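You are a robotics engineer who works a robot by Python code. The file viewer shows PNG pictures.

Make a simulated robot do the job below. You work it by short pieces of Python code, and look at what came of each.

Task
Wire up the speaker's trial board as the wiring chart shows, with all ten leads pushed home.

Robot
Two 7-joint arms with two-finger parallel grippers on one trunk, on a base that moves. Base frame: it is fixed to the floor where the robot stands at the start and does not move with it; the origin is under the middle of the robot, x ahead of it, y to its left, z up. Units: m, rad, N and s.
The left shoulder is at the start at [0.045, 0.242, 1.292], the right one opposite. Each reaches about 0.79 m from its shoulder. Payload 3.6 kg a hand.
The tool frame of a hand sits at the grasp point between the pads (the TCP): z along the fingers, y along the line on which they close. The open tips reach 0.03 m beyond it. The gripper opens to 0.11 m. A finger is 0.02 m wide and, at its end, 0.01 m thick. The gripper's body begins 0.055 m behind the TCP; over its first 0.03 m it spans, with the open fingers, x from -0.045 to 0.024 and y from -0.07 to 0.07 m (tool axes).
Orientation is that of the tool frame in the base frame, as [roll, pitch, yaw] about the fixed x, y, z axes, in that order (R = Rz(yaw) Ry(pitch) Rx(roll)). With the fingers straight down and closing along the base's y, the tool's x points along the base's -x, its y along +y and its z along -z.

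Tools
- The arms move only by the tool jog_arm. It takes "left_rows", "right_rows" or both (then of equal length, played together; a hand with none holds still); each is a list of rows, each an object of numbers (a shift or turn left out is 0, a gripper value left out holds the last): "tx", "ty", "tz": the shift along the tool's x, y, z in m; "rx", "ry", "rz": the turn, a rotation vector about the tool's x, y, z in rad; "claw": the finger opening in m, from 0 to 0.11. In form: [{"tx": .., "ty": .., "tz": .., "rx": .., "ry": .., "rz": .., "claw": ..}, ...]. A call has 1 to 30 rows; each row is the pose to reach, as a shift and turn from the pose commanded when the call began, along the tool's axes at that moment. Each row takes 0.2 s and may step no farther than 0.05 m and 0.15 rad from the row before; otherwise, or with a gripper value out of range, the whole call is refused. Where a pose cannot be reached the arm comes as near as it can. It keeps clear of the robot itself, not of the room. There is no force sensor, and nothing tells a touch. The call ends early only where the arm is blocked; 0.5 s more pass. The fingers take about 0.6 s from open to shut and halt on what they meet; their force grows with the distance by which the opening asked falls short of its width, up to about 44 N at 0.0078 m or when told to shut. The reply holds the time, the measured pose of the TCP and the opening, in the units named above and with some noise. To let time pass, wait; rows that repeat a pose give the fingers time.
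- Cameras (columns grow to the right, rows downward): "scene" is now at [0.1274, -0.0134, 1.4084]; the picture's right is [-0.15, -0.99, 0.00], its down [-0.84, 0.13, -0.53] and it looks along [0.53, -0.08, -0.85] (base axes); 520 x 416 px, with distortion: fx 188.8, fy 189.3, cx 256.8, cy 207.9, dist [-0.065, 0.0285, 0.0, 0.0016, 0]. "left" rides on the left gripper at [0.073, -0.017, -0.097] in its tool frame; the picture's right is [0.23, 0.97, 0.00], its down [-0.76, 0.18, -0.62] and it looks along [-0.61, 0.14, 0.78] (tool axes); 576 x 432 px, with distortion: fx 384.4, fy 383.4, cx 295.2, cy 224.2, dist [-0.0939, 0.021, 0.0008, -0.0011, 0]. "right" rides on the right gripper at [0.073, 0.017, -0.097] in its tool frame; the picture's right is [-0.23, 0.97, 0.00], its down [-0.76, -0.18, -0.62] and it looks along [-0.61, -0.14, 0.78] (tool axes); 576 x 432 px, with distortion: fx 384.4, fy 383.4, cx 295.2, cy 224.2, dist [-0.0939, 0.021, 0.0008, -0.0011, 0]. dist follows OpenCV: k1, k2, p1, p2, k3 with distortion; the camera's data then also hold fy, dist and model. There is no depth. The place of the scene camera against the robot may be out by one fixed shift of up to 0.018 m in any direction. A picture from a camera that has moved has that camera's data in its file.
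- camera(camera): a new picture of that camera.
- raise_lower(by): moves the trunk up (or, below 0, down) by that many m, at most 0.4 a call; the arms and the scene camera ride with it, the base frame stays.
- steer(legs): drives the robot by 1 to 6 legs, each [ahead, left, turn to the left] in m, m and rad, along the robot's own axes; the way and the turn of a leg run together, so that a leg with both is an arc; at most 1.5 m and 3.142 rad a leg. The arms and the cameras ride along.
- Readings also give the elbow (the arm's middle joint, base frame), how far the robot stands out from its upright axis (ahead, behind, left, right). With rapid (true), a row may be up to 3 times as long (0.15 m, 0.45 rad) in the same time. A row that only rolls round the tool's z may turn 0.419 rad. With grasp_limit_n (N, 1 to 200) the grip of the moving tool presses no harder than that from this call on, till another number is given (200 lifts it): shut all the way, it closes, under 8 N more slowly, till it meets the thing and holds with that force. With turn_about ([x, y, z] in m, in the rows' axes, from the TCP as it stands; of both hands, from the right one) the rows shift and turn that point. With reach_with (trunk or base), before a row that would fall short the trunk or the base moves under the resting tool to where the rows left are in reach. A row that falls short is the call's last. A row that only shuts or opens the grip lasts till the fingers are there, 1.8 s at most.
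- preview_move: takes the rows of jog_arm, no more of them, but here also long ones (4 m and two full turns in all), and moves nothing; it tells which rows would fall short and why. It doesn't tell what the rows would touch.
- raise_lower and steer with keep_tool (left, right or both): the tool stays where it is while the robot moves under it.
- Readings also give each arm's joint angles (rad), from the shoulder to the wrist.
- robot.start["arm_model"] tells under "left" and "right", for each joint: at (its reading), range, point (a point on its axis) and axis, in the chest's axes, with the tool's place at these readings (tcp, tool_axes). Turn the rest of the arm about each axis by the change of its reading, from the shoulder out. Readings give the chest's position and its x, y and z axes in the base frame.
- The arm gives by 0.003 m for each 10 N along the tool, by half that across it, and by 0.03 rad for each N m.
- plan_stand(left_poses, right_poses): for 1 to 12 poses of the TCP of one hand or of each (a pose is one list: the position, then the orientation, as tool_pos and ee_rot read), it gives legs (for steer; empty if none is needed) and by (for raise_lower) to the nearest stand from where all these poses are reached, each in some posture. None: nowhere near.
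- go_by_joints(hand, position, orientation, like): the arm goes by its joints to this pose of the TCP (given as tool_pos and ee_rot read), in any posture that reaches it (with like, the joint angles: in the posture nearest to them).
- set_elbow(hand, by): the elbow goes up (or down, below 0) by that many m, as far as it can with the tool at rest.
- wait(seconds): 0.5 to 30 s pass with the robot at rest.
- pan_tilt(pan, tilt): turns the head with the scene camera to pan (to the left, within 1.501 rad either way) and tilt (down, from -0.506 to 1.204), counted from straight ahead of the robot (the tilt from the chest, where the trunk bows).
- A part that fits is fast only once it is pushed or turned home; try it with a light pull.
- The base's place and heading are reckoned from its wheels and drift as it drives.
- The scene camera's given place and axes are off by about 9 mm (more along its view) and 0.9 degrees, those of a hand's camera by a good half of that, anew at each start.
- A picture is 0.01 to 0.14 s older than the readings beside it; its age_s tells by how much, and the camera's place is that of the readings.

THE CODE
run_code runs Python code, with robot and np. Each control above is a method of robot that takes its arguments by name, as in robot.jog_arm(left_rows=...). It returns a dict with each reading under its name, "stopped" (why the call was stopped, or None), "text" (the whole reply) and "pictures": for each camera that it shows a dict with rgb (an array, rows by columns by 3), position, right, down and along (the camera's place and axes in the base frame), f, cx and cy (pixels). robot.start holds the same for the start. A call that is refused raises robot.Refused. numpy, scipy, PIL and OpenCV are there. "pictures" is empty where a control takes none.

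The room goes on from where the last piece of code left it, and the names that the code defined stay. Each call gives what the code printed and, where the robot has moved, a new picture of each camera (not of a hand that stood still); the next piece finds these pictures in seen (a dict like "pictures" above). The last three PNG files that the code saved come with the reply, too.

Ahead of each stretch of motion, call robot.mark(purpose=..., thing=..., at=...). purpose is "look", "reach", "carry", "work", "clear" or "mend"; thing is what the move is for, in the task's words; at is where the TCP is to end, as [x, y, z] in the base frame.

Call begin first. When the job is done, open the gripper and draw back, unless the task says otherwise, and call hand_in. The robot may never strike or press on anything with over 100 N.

Request:
begin()

```text
The code runs in /workdir/runs/start0.
t: 0.0
left_tool_pos: [0.4598, 0.1167, 1.0514]
left_ee_rot: [-3.141, 0.002, 3.141]
left_grip_width: 0.1099
left_joint angles: [2.044, 0.349, -2.285, 1.721, 2.241, -1.159, 1.442]
left_elbow: [0.3281, 0.3288, 1.3939]
right_tool_pos: [0.3401, -0.2319, 1.055]
right_ee_rot: [-3.142, 0.001, 3.142]
right_grip_width: 0.1099
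right_joint angles: [1.429, 1.044, -1.513, 2.3, -2.334, 1.88, -2.485]
right_elbow: [0.2251, -0.4982, 1.2602]
trunk travel left (down, up): [-0.407, 0.357]
robot x, y, heading: [0.0011, 0.0017, 0.0]
stands out: [0.515, 0.281, 0.401, 0.559]
chest position: [0.0258, -0.0003, 1.2932]
chest axes: [[0.9976, 0.0, -0.0695], [0.0, 1.0, 0.0001], [0.0695, -0.0001, 0.9976]]
head pan, tilt: [-0.155, 1.007]
at 0 s; pictures: scene, right, left
```

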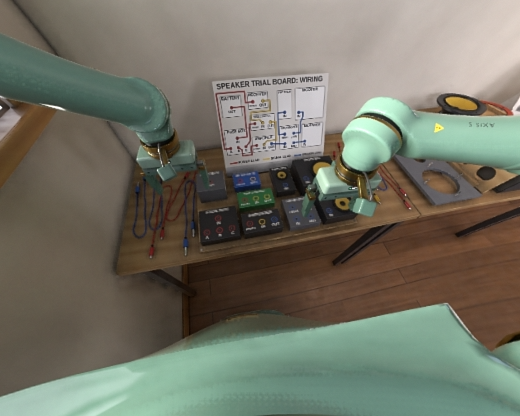

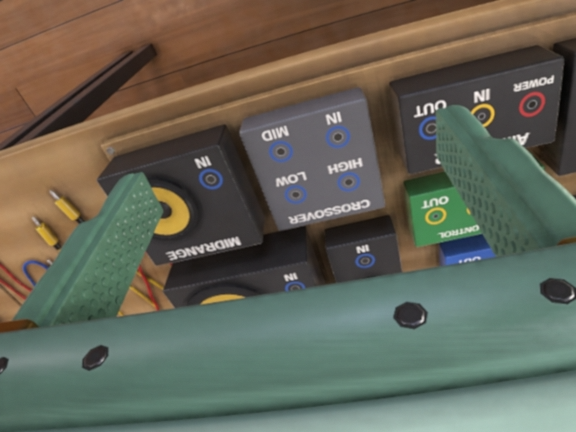

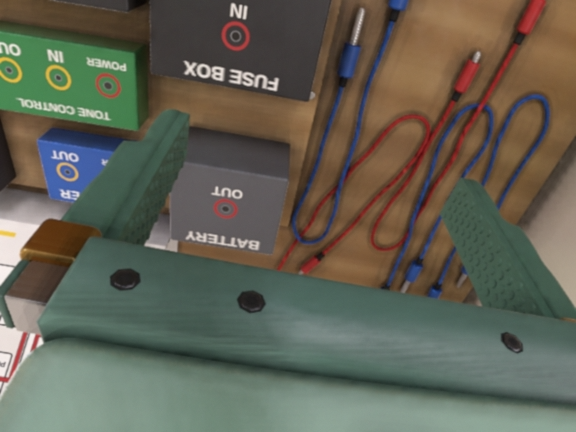

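```python
from PIL import Image
import cv2, json
print(robot.start.keys())
print(robot.start['text'])
for k,v in robot.start['pictures'].items():
    print(k,{a:(b if a!='rgb' else b.shape) for a,b in v.items()})
print(robot.start['arm_model'])
im=robot.start['pictures']['scene']['rgb']
Image.fromarray(im[60:280,100:440]).resize((1360,880),Image.LANCZOS).save('s.png')
Image.fromarray(im[65:185,200:340]).resize((1260,1080),Image.BICUBIC).save('c.png')
```

```text
dict_keys(['stopped', 'text', 't', 'left_tool_pos', 'left_ee_rot', 'left_grip_width', 'left_joint angles', 'left_elbow', 'right_tool_pos', 'right_ee_rot', 'right_grip_width', 'right_joint angles', 'right_elbow', 'trunk travel left (down, up)', 'robot x, y, heading', 'stands out', 'chest position', 'chest axes', 'head pan, tilt', 'pictures', 'arm_model'])
t: 0.0
left_tool_pos: [0.4598, 0.1167, 1.0514]
left_ee_rot: [-3.141, 0.002, 3.141]
left_grip_width: 0.1099
left_joint angles: [2.044, 0.349, -2.285, 1.721, 2.241, -1.159, 1.442]
left_elbow: [0.3281, 0.3288, 1.3939]
right_tool_pos: [0.3401, -0.2319, 1.055]
right_ee_rot: [-3.142, 0.001, 3.142]
right_grip_width: 0.1099
right_joint angles: [1.429, 1.044, -1.513, 2.3, -2.334, 1.88, -2.485]
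right_elbow: [0.2251, -0.4982, 1.2602]
trunk travel left (down, up): [-0.407, 0.357]
robot x, y, heading: [0.0011, 0.0017, 0.0]
stands out: [0.515, 0.281, 0.401, 0.559]
chest position: [0.0258, -0.0003, 1.2932]
chest axes: [[0.9976, 0.0, -0.0695], [0.0, 1.0, 0.0001], [0.0695, -0.0001, 0.9976]]
head pan, tilt: [-0.155, 1.007]
scene {'position': array([ 0.1274, -0.0134,  1.4084]), 'right': array([-0.1549, -0.9879,  0.    ]), 'down': array([-0.8351,  0.131 , -0.5342]), 'along': array([ 0.5278, -0.0828, -0.8453]), 'f': 188.8, 'cx': 256.8, 'cy': 207.9, 'fy': 189.3, 'dist': array([-0.065 ,  0.0285,  0.    ,  0.0016,  0.    ]), 'model': 'radial', 'age_s': 0.046, 'rgb': (416, 520, 3)}
right {'position': array([ 0.2683, -0.2151,  1.1519]), 'right': array([ 2.271e-01,  9.738e-01, -5.000e-04]), 'down': array([ 0.762 , -0.1774,  0.6229]), 'along': array([ 0.6065, -0.1418, -0.7823]), 'f': 384.4, 'cx': 295.2, 'cy': 224.2, 'fy': 383.4, 'dist': array([-0.0939,  0.021 ,  0.0008, -0.0011,  0.    ]), 'model': 'radial', 'age_s': 0.041, 'rgb': (432, 576, 3)}
left {'position': array([0.3876, 0.1006, 1.1486]), 'right': array([-2.276e-01,  9.737e-01,  2.000e-04]), 'down': array([0.7618, 0.178 , 0.6228]), 'along': array([ 0.6064,  0.1419, -0.7824]), 'f': 384.4, 'cx': 295.2, 'cy': 224.2, 'fy': 383.4, 'dist': array([-0.0939,  0.021 ,  0.0008, -0.0011,  0.    ]), 'model': 'radial', 'age_s': 0.033, 'rgb': (432, 576, 3)}
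{'left': {'at': [2.04326, 0.34941, -2.28551, 1.72037, 2.24118, -1.1582, 1.44077], 'range': [[-1.15192, 2.96706], [-0.40143, 2.56563], [-2.56563, 2.56563], [0.03491, 2.51327], [-2.86234, 2.86234], [-2.86234, 2.86234], [-3.00197, 3.00197]], 'point': [[0.0194, 0.1738, 0.0002], [0.0194, 0.2418, 0.0002], [0.0977, 0.2739, 0.0403], [0.2958, 0.3279, 0.1201], [0.3589, 0.2653, 0.0822], [0.4369, 0.1179, -0.0205], [0.4407, 0.1179, -0.0754]], 'axis': [[0.0, -1.0, 0.0001], [-0.4555, 0.0001, 0.8902], [-0.8365, -0.3423, -0.4279], [0.1443, 0.6157, -0.7746], [-0.3982, 0.7528, 0.5242], [-0.8915, -0.1127, 0.4388], [-0.07, 0.0001, 0.9975]], 'slides': [False, False, False, False, False, False, False], 'tcp': [0.4502, 0.1179, -0.21], 'tool_axes': [[-0.9975, -0.0006, -0.07], [-0.0006, 1.0, -0.0001], [0.07, -0.0001, -0.9975]]}, 'right': {'at': [1.42942, 1.04318, -1.51268, 2.30087, -2.33281, 1.88024, -2.48587], 'range': [[-1.15192, 2.96706], [-0.40143, 2.56563], [-2.56563, 2.56563], [0.03491, 2.51327], [-2.86234, 2.86234], [-2.86234, 2.86234], [-3.00197, 3.00197]], 'point': [[0.0194, -0.1736, 0.0002], [0.0194, -0.2416, 0.0003], [0.066, -0.3225, -0.0064], [0.2001, -0.4965, -0.0236], [0.2562, -0.4179, -0.0264], [0.3169, -0.2317, -0.0265], [0.3208, -0.2317, -0.0813]], 'axis': [[0.0, -1.0, 0.0001], [-0.1404, -0.0001, -0.9901], [0.4985, -0.864, -0.0706], [0.0904, -0.0292, 0.9955], [0.31, 0.9507, -0.0003], [-0.4919, 0.6864, -0.5357], [0.0695, 0.0, -0.9976]], 'slides': [False, False, False, False, False, False, False], 'tcp': [0.3302, -0.2317, -0.216], 'tool_axes': [[-0.9976, 0.0, -0.0695], [0.0, 1.0, 0.0], [0.0695, 0.0, -0.9976]]}}
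at 0 s; pictures: s.png, c.png
```

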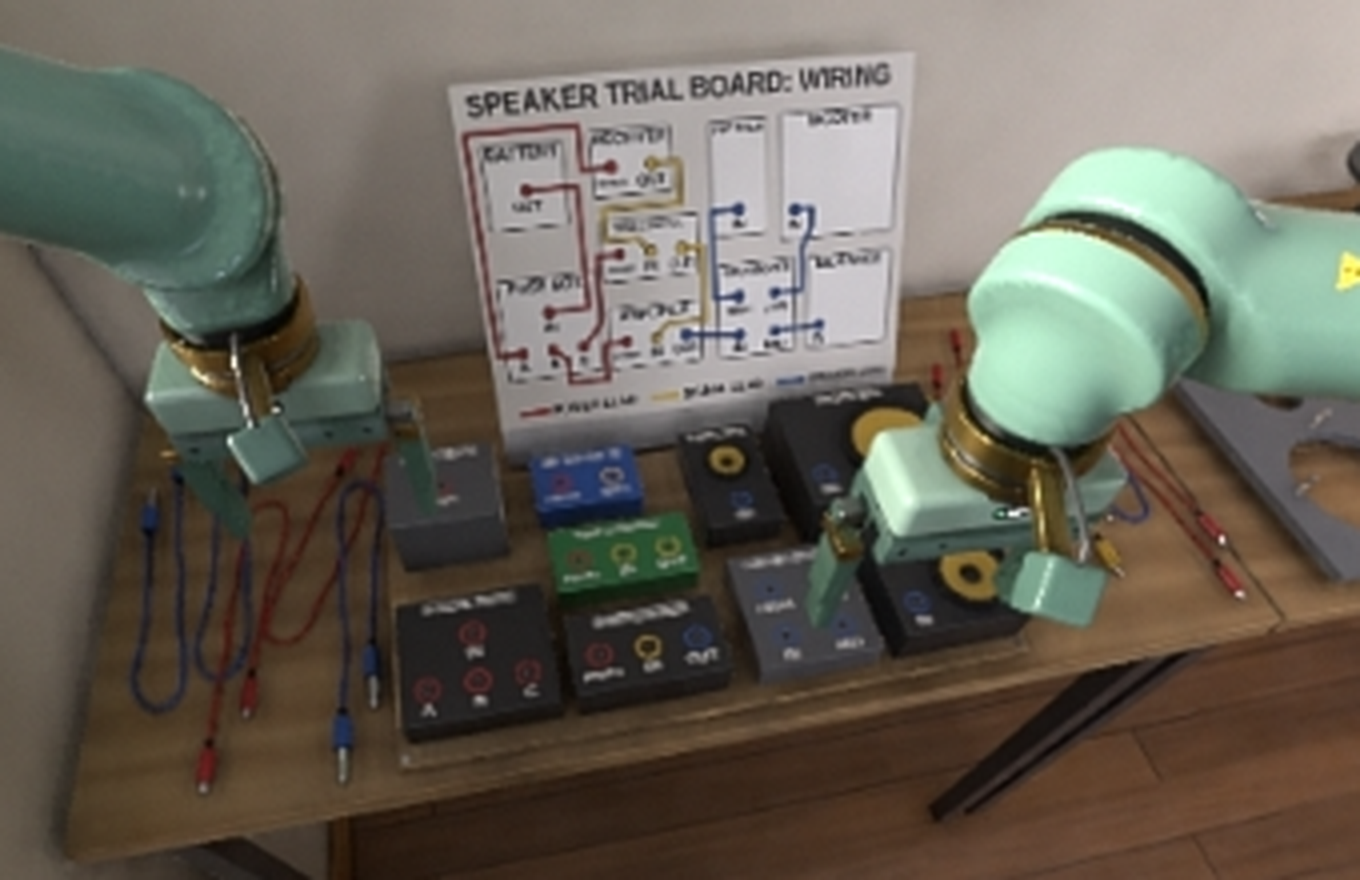

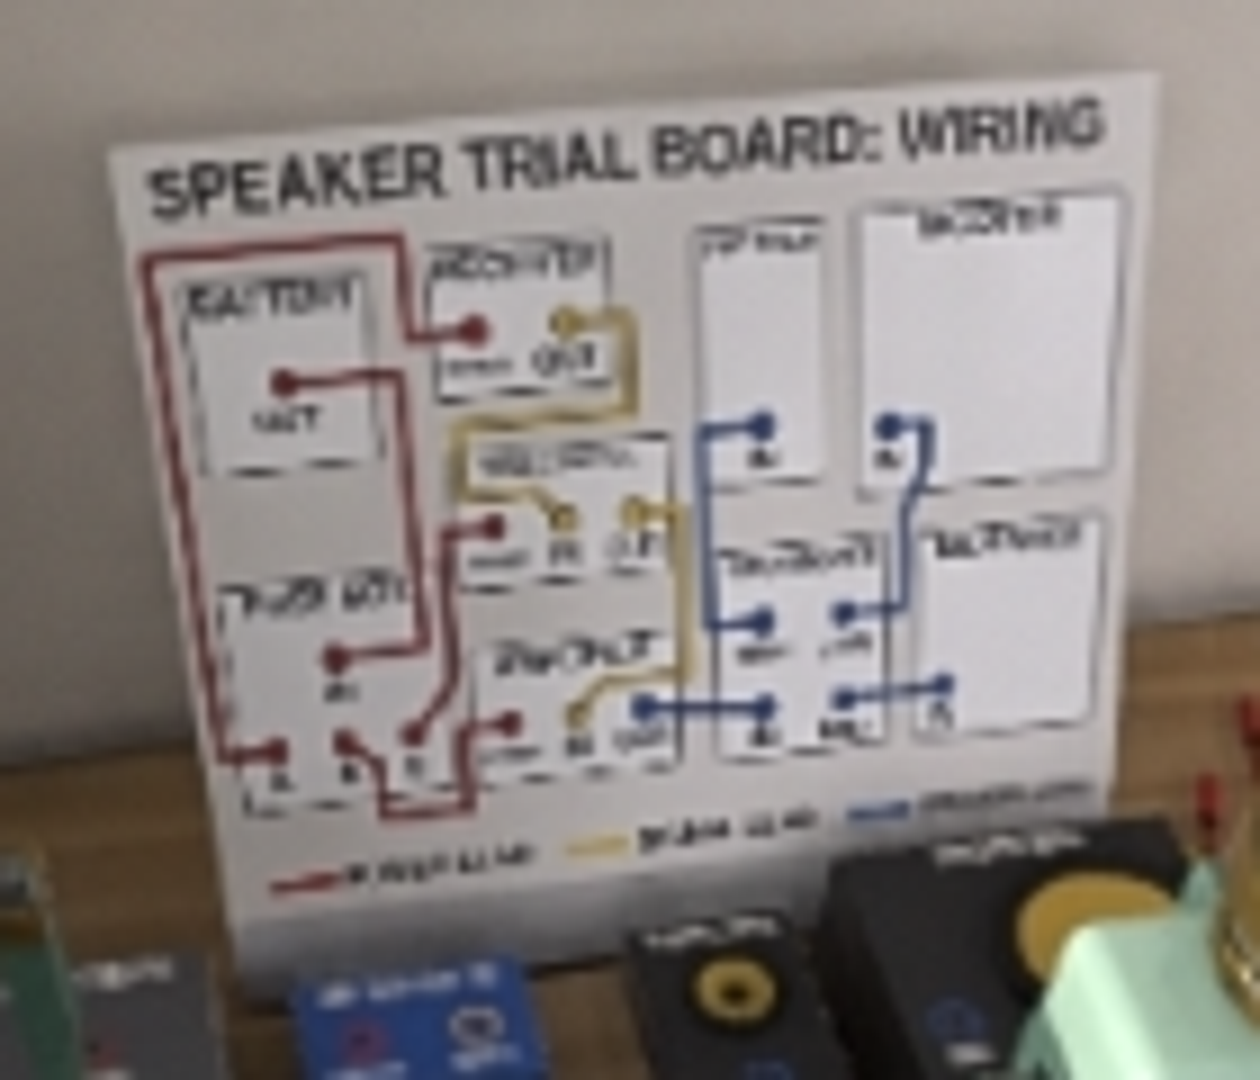

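```python
from scipy.spatial.transform import Rotation as Rot
import time
def grab(cam,n=6):
    ps=[robot.camera(camera=cam) for i in range(n)]
    p=dict(ps[-1]['pictures'][cam])
    p['rgb']=np.mean([q['pictures'][cam]['rgb'].astype(float) for q in ps],0).round().astype(np.uint8)
    for k in ['position','right','down','along']:
        p[k]=np.mean([q['pictures'][cam][k] for q in ps],0)
    return p,ps
S0,ps=grab('scene');L0,_=grab('left');R0,ps=grab('right')
print(ps[-1]['text']); print(ps[-1].keys())
def show(p,name,box=None,s=2,grid=None,gamma=1.0):
    im=p['rgb'] if isinstance(p,dict) else p
    if box is None: box=(0,0,im.shape[1],im.shape[0])
    x0,y0,x1,y1=box
    c=im[y0:y1,x0:x1]
    if gamma!=1: c=(255*(c/255.)**gamma).astype(np.uint8)
    c=cv2.resize(c,None,fx=s,fy=s,interpolation=cv2.INTER_CUBIC)
    if grid:
        for x in range((x0+grid-1)//grid*grid,x1,grid):
            X=int((x-x0+.5)*s); cv2.line(c,(X,0),(X,8),(255,255,0),1); cv2.putText(c,str(x),(X+2,18),0,.4,(255,255,0),1)
        for y in range((y0+grid-1)//grid*grid,y1,grid):
            Y=int((y-y0+.5)*s); cv2.line(c,(0,Y),(8,Y),(255,255,0),1); cv2.putText(c,str(y),(10,Y+4),0,.4,(255,255,0),1)
    Image.fromarray(c).save(name)
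    return c
show(L0,'l.png',(0,0,576,340),2.5,50,.8);show(R0,'r.png',(0,0,576,340),2.5,50,.8);show(S0,'s.png',(110,130,440,290),4.5,20,.8)
```

```text
taken
dict_keys(['stopped', 'text', 'taken', 'pictures'])
at 0 s; pictures: l.png, r.png, s.png
```

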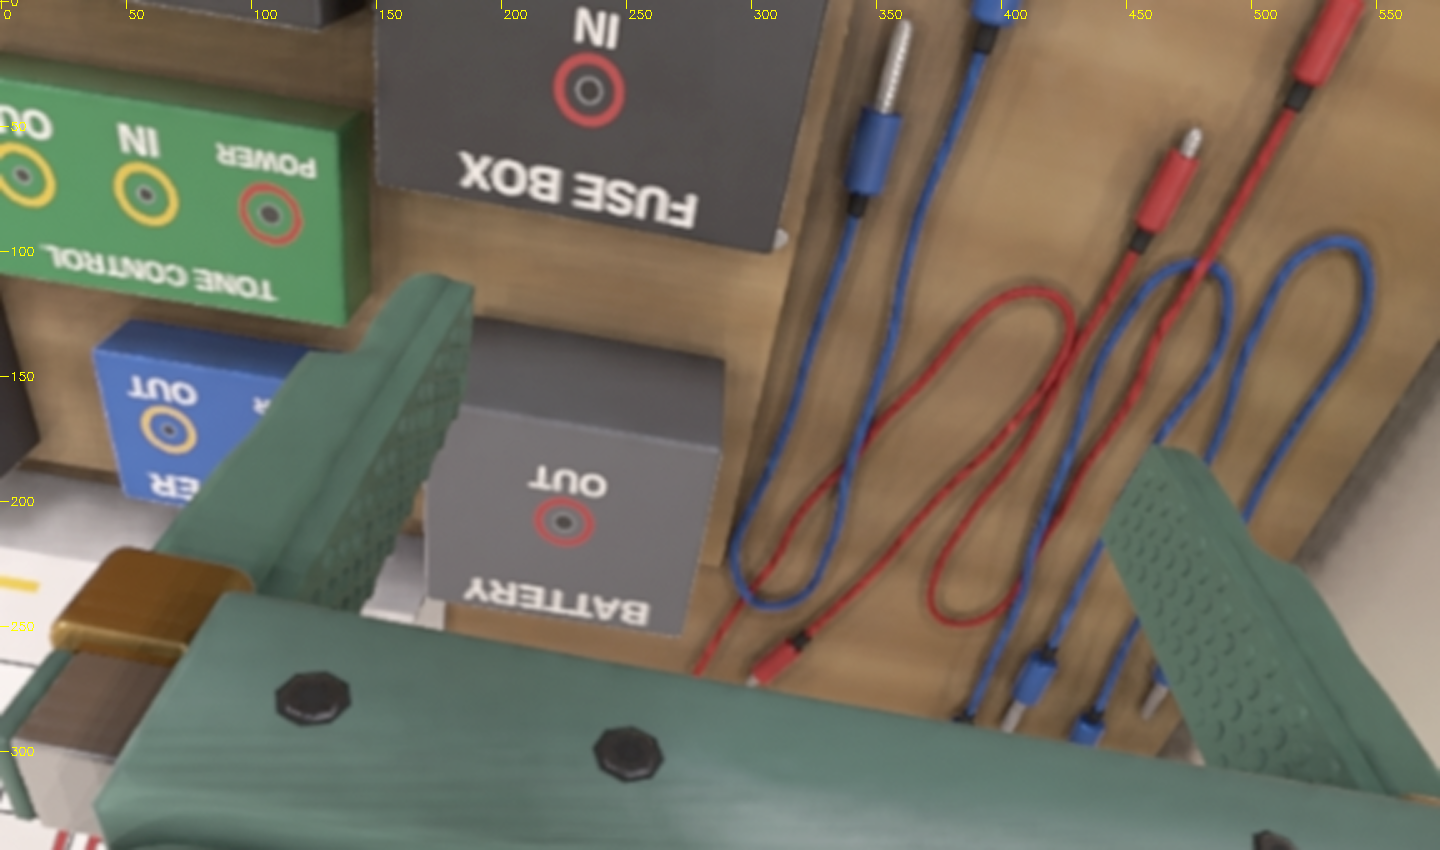

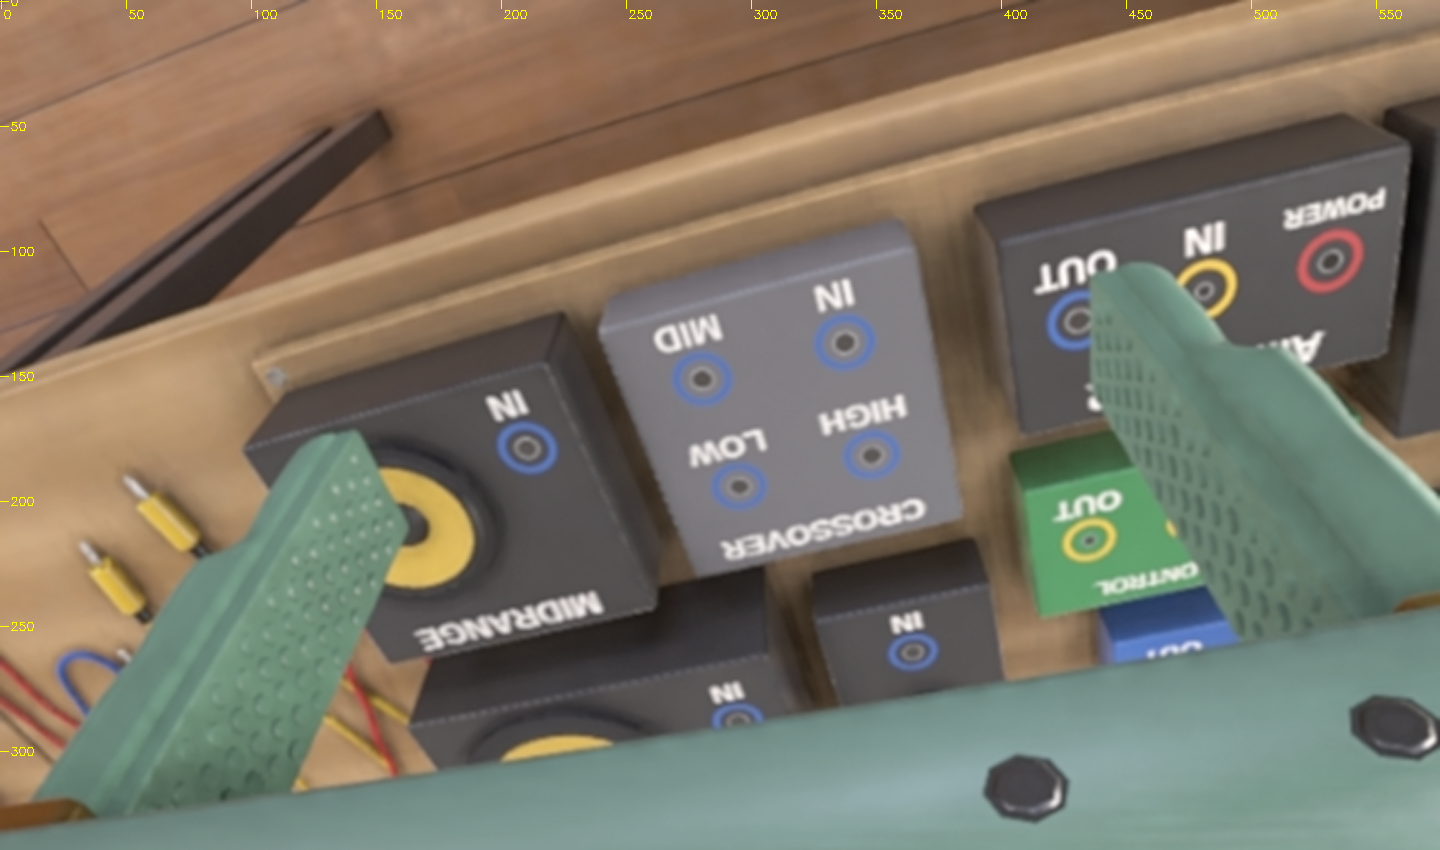

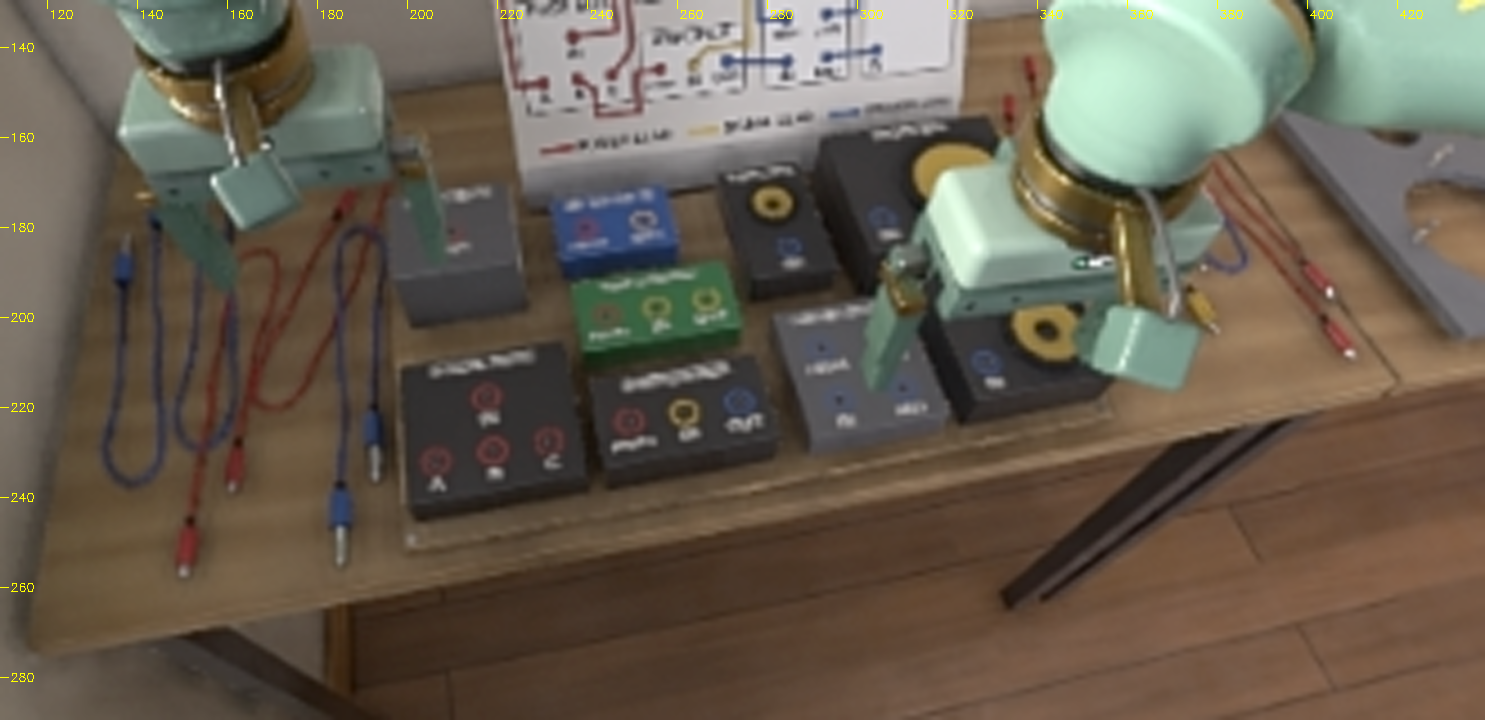

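```python
def Kd(p): return np.array([[p['f'],0,p['cx']],[0,p['fy'],p['cy']],[0,0,1.]]),np.array(p['dist'],float)
def camR(p):
    M=np.array([p['right'],p['down'],p['along']]).T
    u,s,vt=np.linalg.svd(M);return u@vt
def ray(p,uv):
    K,d=Kd(p)
    n=cv2.undistortPointsIter(np.array([[uv]],float),K,d,None,None,(3,50,1e-9))[0,0]
    v=camR(p)@np.array([n[0],n[1],1]);return np.array(p['position']),v/np.linalg.norm(v)
def proj(p,X):
    K,d=Kd(p);X=np.atleast_2d(X)
    c=(X-p['position'])@camR(p)
    return cv2.projectPoints(c.astype(float),np.zeros(3),np.zeros(3),K,d)[0][:,0].squeeze()
def onz(p,uv,z):
    o,v=ray(p,uv);return o+v*(z-o[2])/v[2]
def tri(obs):
    A=np.zeros((3,3));b=np.zeros(3);rs=[ray(p,uv) for p,uv in obs]
    for o,v in rs:
        M=np.eye(3)-np.outer(v,v);A+=M;b+=M@o
    X=np.linalg.solve(A,b)
    return X,[np.linalg.norm(np.cross(X-o,v)) for o,v in rs]
def uz(P,s,x0=0,y0=0): return (P[0]/s+x0-.5,P[1]/s+y0-.5)
so={'FIN':(486,398),'FA':(436,462),'FB':(492,451),'FC':(549,441),'AP':(628,421),'AI':(684,412),'AO':(739,402),'TP':(605,315),'TI':(656,307),'TO':(707,299),'RP':(586,228),'RO':(643,221),'BO':(453,228),'TW':(789,247),'WO':(882,217),'CH':(821,347),'CI':(839,399),'CM':(903,388),'MI':(985,362)}
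lo={'FIN':(589,90),'TP':(270,214),'TI':(146,194),'TO':(22,175),'RO':(168,430),'BO':(564,522)}
ro={'MI':(527,448),'CM':(702,379),'CI':(845,342),'CL':(739,486),'CH':(871,455),'AO':(1078,321),'AI':(1205,290),'AP':(1330,261),'TO':(1089,540),'TW':(912,652),'WO':(738,720)}
np.set_printoptions(precision=4,suppress=True,linewidth=150)
for k in so:
    obs=[(S0,uz(so[k],4.5,110,130))]
    if k in lo: obs.append((L0,uz(lo[k],2.5)))
    if k in ro: obs.append((R0,uz(ro[k],2.5)))
    if len(obs)>1: print(k,*tri(obs))
print(tri([(L0,uz(lo['TO'],2.5)),(R0,uz(ro['TO'],2.5))]))
for a,b in [((375,480),(905,22)),((373,428),(874,152)),((233,488),(1195,130)),((130,485),(1345,240)),((350,228),(770,605))]:
    print(tri([(S0,uz(a,4.5,110,130)),(L0,uz(b,2.5))]))
```

```text
FIN [0.4594 0.0713 0.8452] [np.float64(0.0006555251080696587), np.float64(0.000655525108069724)]
AP [ 0.4351 -0.0343  0.8237] [np.float64(6.450673507996446e-05), np.float64(6.450673507986889e-05)]
AI [ 0.4382 -0.0788  0.8208] [np.float64(0.0005527741597754506), np.float64(0.0005527741597755281)]
AO [ 0.4438 -0.1244  0.8147] [np.float64(0.0008192315751001839), np.float64(0.0008192315751002423)]
TP [ 0.5211 -0.0267  0.8423] [np.float64(0.0026076255718693493), np.float64(0.002607625571869228)]
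TI [ 0.524  -0.069   0.8395] [np.float64(0.0029534349416311906), np.float64(0.0029534349416313575)]
TO [ 0.5369 -0.1201  0.8251] [np.float64(0.004741125927450046), np.float64(0.007320530300740304), np.float64(0.0074618640896487055)]
RO [ 0.6178 -0.0724  0.8385] [np.float64(0.00269416361364558), np.float64(0.0026941636136457127)]
BO [0.5898 0.085  0.8891] [np.float64(0.003768133546211411), np.float64(0.003768133546211287)]
TW [ 0.5995 -0.2049  0.8121] [np.float64(0.005250418795915479), np.float64(0.005250418795915425)]
WO [ 0.6044 -0.2914  0.8331] [np.float64(0.006295976811672943), np.float64(0.0062959768116727976)]
CH [ 0.4987 -0.2098  0.793 ] [np.float64(0.002020502100326316), np.float64(0.0020205021003261866)]
CI [ 0.4465 -0.2123  0.7892] [np.float64(0.0002524008402130109), np.float64(0.00025240084021308797)]
CM [ 0.4591 -0.2769  0.7695] [np.float64(0.000777589544654683), np.float64(0.000777589544654826)]
MI [ 0.5003 -0.3842  0.7211] [np.float64(0.0016450376288967535), np.float64(0.0016450376288968422)]
(array([ 0.5362, -0.1228,  0.8244]), [np.float64(0.006922249618361358), np.float64(0.006922249618361524)])
(array([0.4239, 0.165 , 0.8054]), [np.float64(0.000805440271172905), np.float64(0.0008054402711727409)])
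(array([0.4638, 0.1651, 0.8158]), [np.float64(0.00014720543348432967), np.float64(0.00014720543348435756)])
(array([0.4304, 0.2724, 0.8102]), [np.float64(0.0015940655775136012), np.float64(0.0015940655775135211)])
(array([0.4562, 0.3667, 0.7864]), [np.float64(0.003477158000725886), np.float64(0.0034771580007258883)])
(array([0.5762, 0.1547, 0.9238]), [np.float64(0.0002095177849912192), np.float64(0.0002095177849913009)])
at 0 s; pictures: none, as the robot has not moved
```

```python
def topview(p,z,xr,yr,res=0.0005,name=None,gamma=.8,grid=.05):
    xs=np.arange(xr[1],xr[0],-res);ys=np.arange(yr[1],yr[0],-res)
    X,Y=np.meshgrid(xs,ys,indexing='ij')
    P=np.stack([X,Y,np.full_like(X,z)],-1).reshape(-1,3)
    c=(P-p['position'])@camR(p)
    ok=c[:,2]>0.01
    x=c[:,0]/np.maximum(c[:,2],.01);y=c[:,1]/np.maximum(c[:,2],.01)
    k1,k2,p1,p2,k3=p['dist'];r2=x*x+y*y;f=1+k1*r2+k2*r2*r2
    u=p['f']*(x*f+2*p1*x*y+p2*(r2+2*x*x))+p['cx'];v=p['fy']*(y*f+p1*(r2+2*y*y)+2*p2*x*y)+p['cy']
    u[~ok]=-10
    im=cv2.remap(p['rgb'],u.reshape(X.shape).astype(np.float32),v.reshape(X.shape).astype(np.float32),cv2.INTER_CUBIC)
    im=(255*(im/255.)**gamma).astype(np.uint8)
    if grid:
        for gx in np.arange(np.ceil(xr[0]/grid)*grid,xr[1],grid):
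            r=int(round((xr[1]-gx)/res));cv2.putText(im,'%.2f'%gx,(2,r-2),0,.45,(255,255,0),1)
            for gy in np.arange(np.ceil(yr[0]/grid)*grid,yr[1],grid):
                cc=int(round((yr[1]-gy)/res));cv2.drawMarker(im,(cc,r),(0,255,255),0,7,1)
        for gy in np.arange(np.ceil(yr[0]/grid)*grid,yr[1],grid):
            cc=int(round((yr[1]-gy)/res));cv2.putText(im,'%.2f'%gy,(cc+2,14),0,.45,(255,255,0),1)
    if name: Image.fromarray(im).save(name)
    return im
topview(L0,.807,(.35,.85),(-.15,.45),name='l.png');topview(S0,.807,(.28,.85),(-.8,.45),.0008,name='s.png');
show(L0,'l2.png',(320,0,560,130),6,20,.8);
```

```text
at 0 s; pictures: l.png, s.png, l2.png
```

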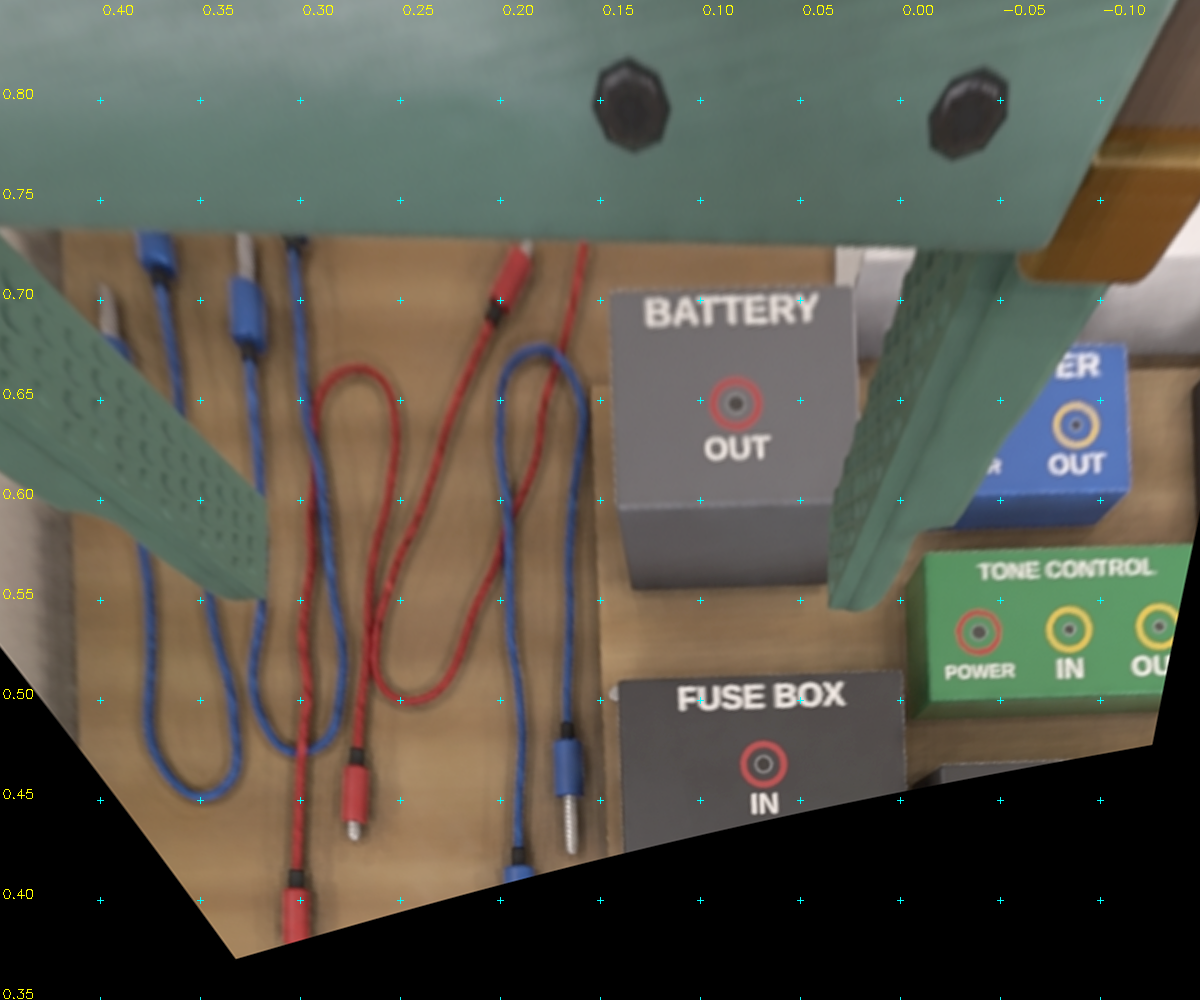

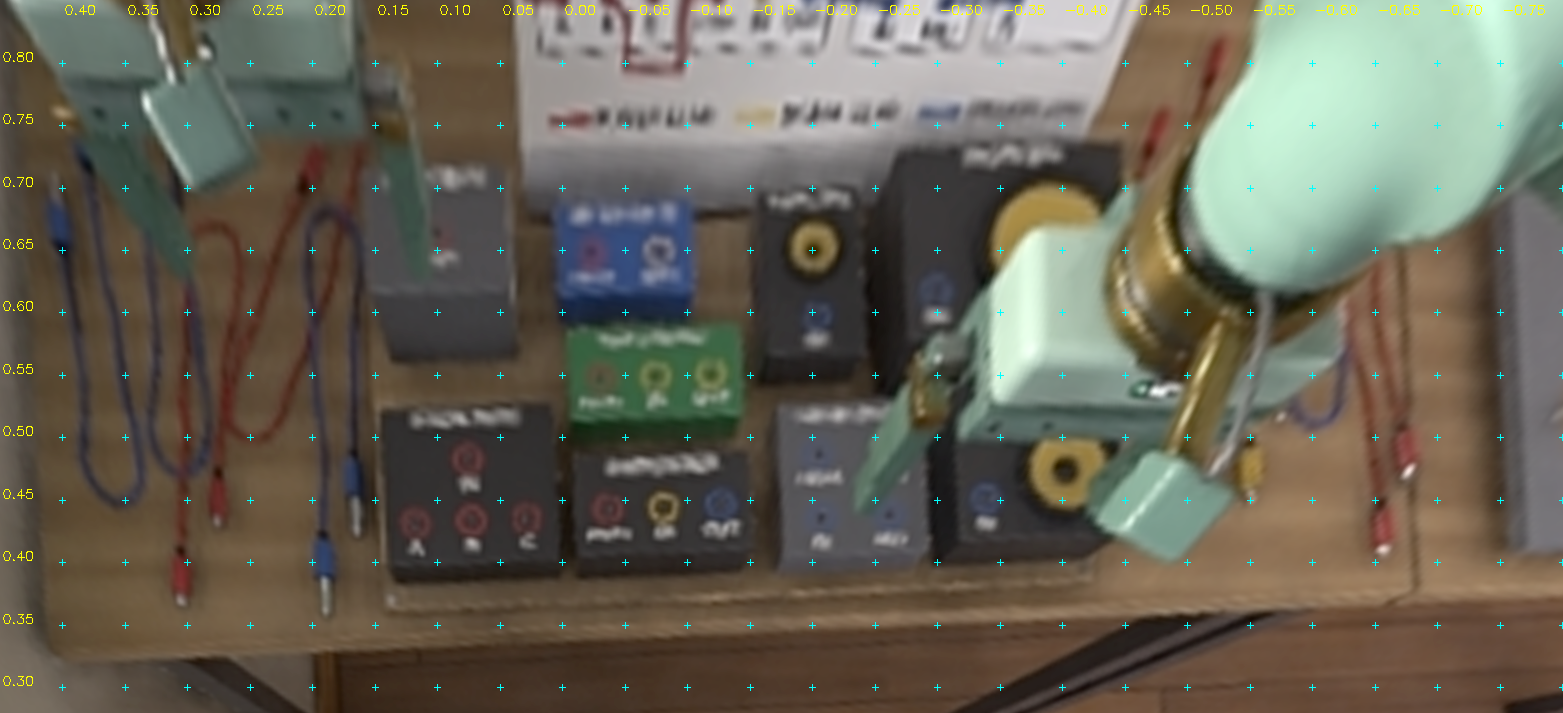

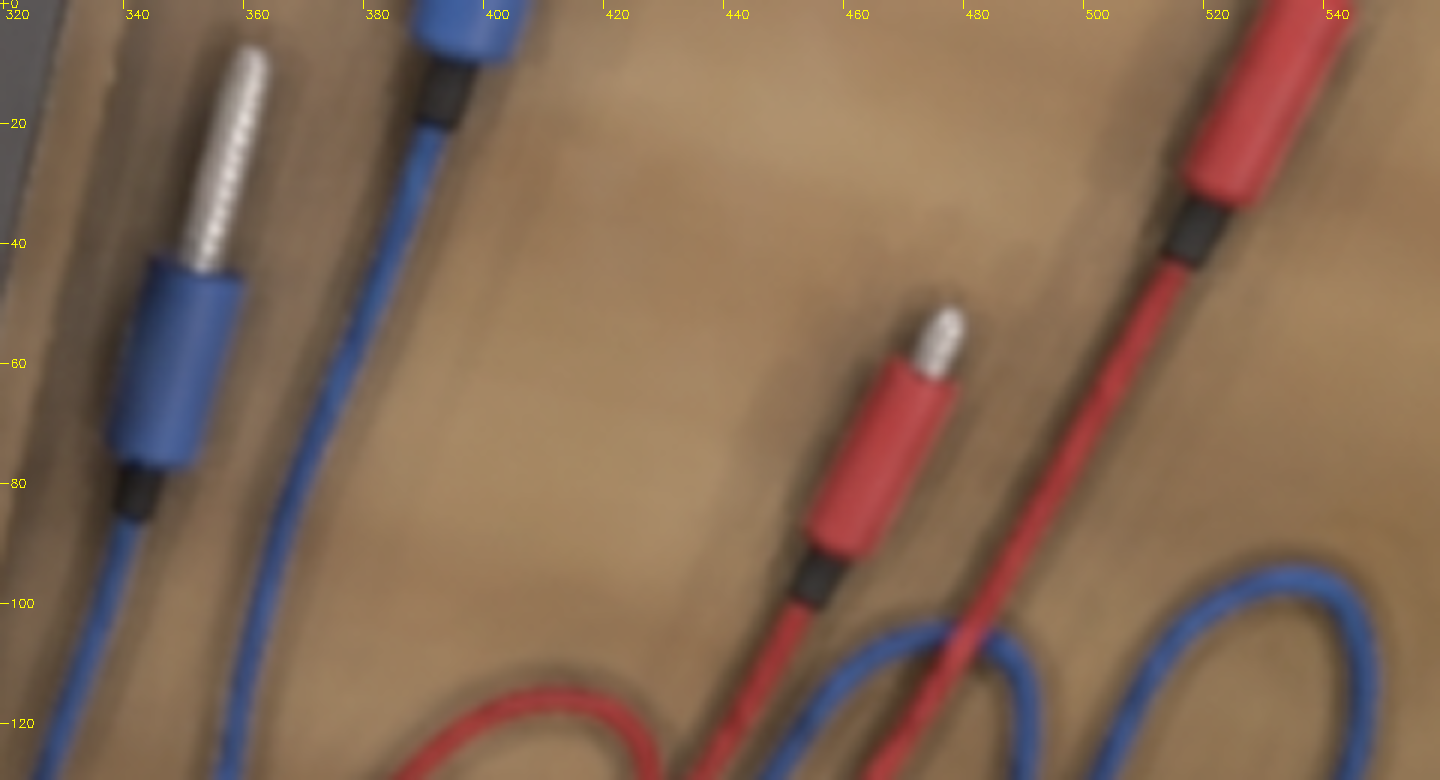

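```python
import os
print(os.cpu_count())
show(S0,'s.png',None,3,20,.7)
for uv in [(189,300),(189,330),(183,300),(183,330)]: print(uv,onz(S0,uv,0),onz(S0,uv,.08))
for uv in [(117,273),(135,163),(200,150),(420,215),(330,135),(420,108)]: print(uv,onz(S0,uv,.80))
print([m for m in dir(robot) if not m.startswith('_')])
r=robot.preview_move(left_rows=[{'tz':0.1}]);print(r)
```

```text
2
(189, 300) [0.3421 0.4248 0.    ] [0.3299 0.3999 0.08  ]
(189, 330) [0.163  0.4215 0.    ] [0.161  0.3968 0.08  ]
(183, 300) [0.3479 0.4661 0.    ] [0.3353 0.4389 0.08  ]
(183, 330) [0.1684 0.4599 0.    ] [0.1661 0.433  0.08  ]
(117, 273) [0.3326 0.4111 0.8   ]
(135, 163) [0.8374 0.4473 0.8   ]
(200, 150) [0.8734 0.1458 0.8   ]
(420, 215) [ 0.3785 -0.6861  0.8   ]
(330, 135) [ 0.8864 -0.5134  0.8   ]
(420, 108) [ 1.0571 -1.1531  0.8   ]
['Refused', 'start']
{'stopped': None, 'text': 'every row is in reach', 'every row is in reach': '', 'pictures': {}}
at 0 s; pictures: scene, s.png
```

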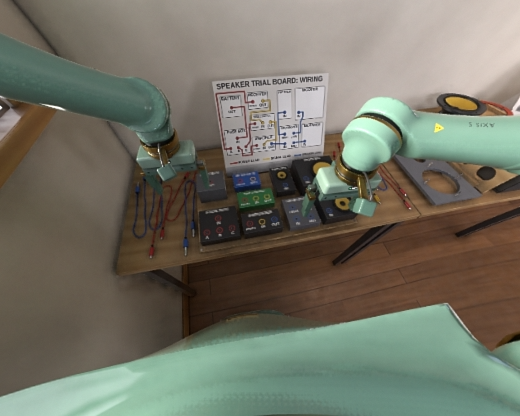

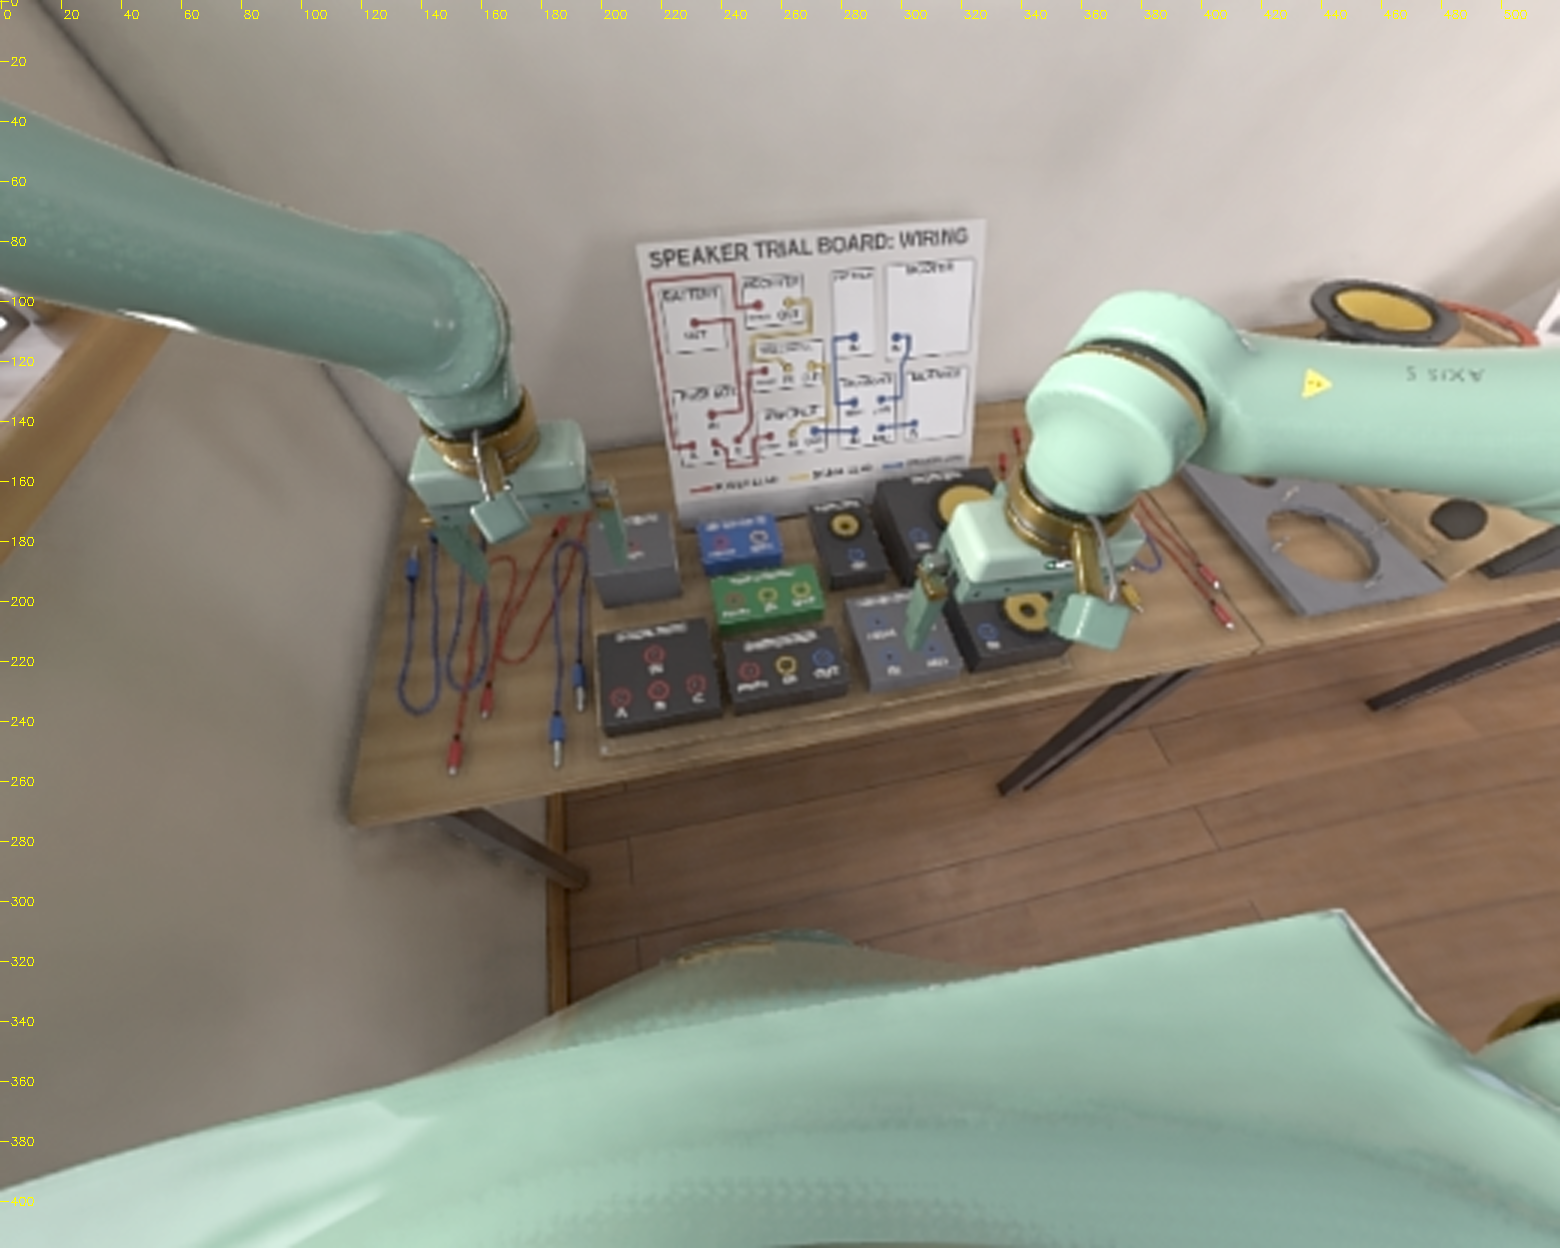

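```python
def Rm(rpy): return Rot.from_euler('xyz',rpy).as_matrix()
st=robot.start
for h in ['left','right']:
    R=Rm(st[h+'_ee_rot']);p=np.array(st[h+'_tool_pos']);c=st['pictures'][h]
    print(h,st[h+'_ee_rot'],st[h+'_tool_pos'],R.T@(c['position']-p));print(R.T@camR(c))
def planeview(p,O,U,V,ur,vr,res,gamma=.8):
    us=np.arange(ur[0],ur[1],res);vs=np.arange(vr[0],vr[1],res)
    Vv,Uu=np.meshgrid(vs,us,indexing='ij')
    P=O+Uu[...,None]*U+Vv[...,None]*V
    uv=fproj(p,P.reshape(-1,3)).reshape(*Uu.shape,2).astype(np.float32)
    im=cv2.remap(p['rgb'],uv[...,0],uv[...,1],cv2.INTER_CUBIC)
    return (255*(im/255.)**gamma).astype(np.uint8)
def cproj(p,c):
    z=np.maximum(c[...,2],1e-3);x=c[...,0]/z;y=c[...,1]/z
    k1,k2,p1,p2,k3=p['dist'];r2=x*x+y*y;f=1+k1*r2+k2*r2*r2
    return np.stack([p['f']*(x*f+2*p1*x*y+p2*(r2+2*x*x))+p['cx'],p['fy']*(y*f+p1*(r2+2*y*y)+2*p2*x*y)+p['cy']],-1)
def fproj(p,P): return cproj(p,(np.asarray(P)-p['position'])@camR(p))
ims=[]
for h,P in [('left',L0),('right',R0)]:
    R=Rm(st[h+'_ee_rot']);p=np.array(st[h+'_tool_pos'])
    for s in (-1,1):
        im=planeview(P,p+R[:,1]*s*.055,R[:,0],R[:,2],(-.025,.025),(-.04,.045),.000125).copy()
        for x in np.arange(-.02,.021,.01):
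            for z in np.arange(-.03,.041,.01):
                cv2.drawMarker(im,(int((x+.025)/.000125),int((z+.04)/.000125)),(255,255,0) if abs(x)+abs(z)>1e-6 else (255,0,0),0,9,1)
        ims.append(im)
Image.fromarray(np.hstack(ims)).save('f.png')
for uv in [(333,263),(193,292),(457,236)]: print(onz(S0,uv,0))
for uv in [(55,112),(0,185),(35,105),(0,150)]:
    o,v=ray(S0,uv);print(o+v*(.435-o[1])/v[1])
```

```text
left [-3.141, 0.002, 3.141] [0.4598, 0.1167, 1.0514] [ 0.072  -0.0162 -0.0973]
[[ 0.2282 -0.763  -0.6048]
 [ 0.9736  0.1781  0.1427]
 [-0.0012 -0.6214  0.7835]]
right [-3.142, 0.001, 3.142] [0.3401, -0.2319, 1.055] [ 0.0717  0.0169 -0.097 ]
[[-0.2275 -0.7625 -0.6057]
 [ 0.9738 -0.1774 -0.1424]
 [ 0.0011 -0.6222  0.7829]]
[ 0.4337 -0.6423  0.    ]
[0.3903 0.3978 0.    ]
[ 0.4765 -1.7514  0.    ]
[0.6669 0.435  1.1412]
[0.4245 0.435  1.1351]
[0.6365 0.435  1.1734]
[0.4875 0.435  1.1648]
at 0 s; pictures: f.png
```

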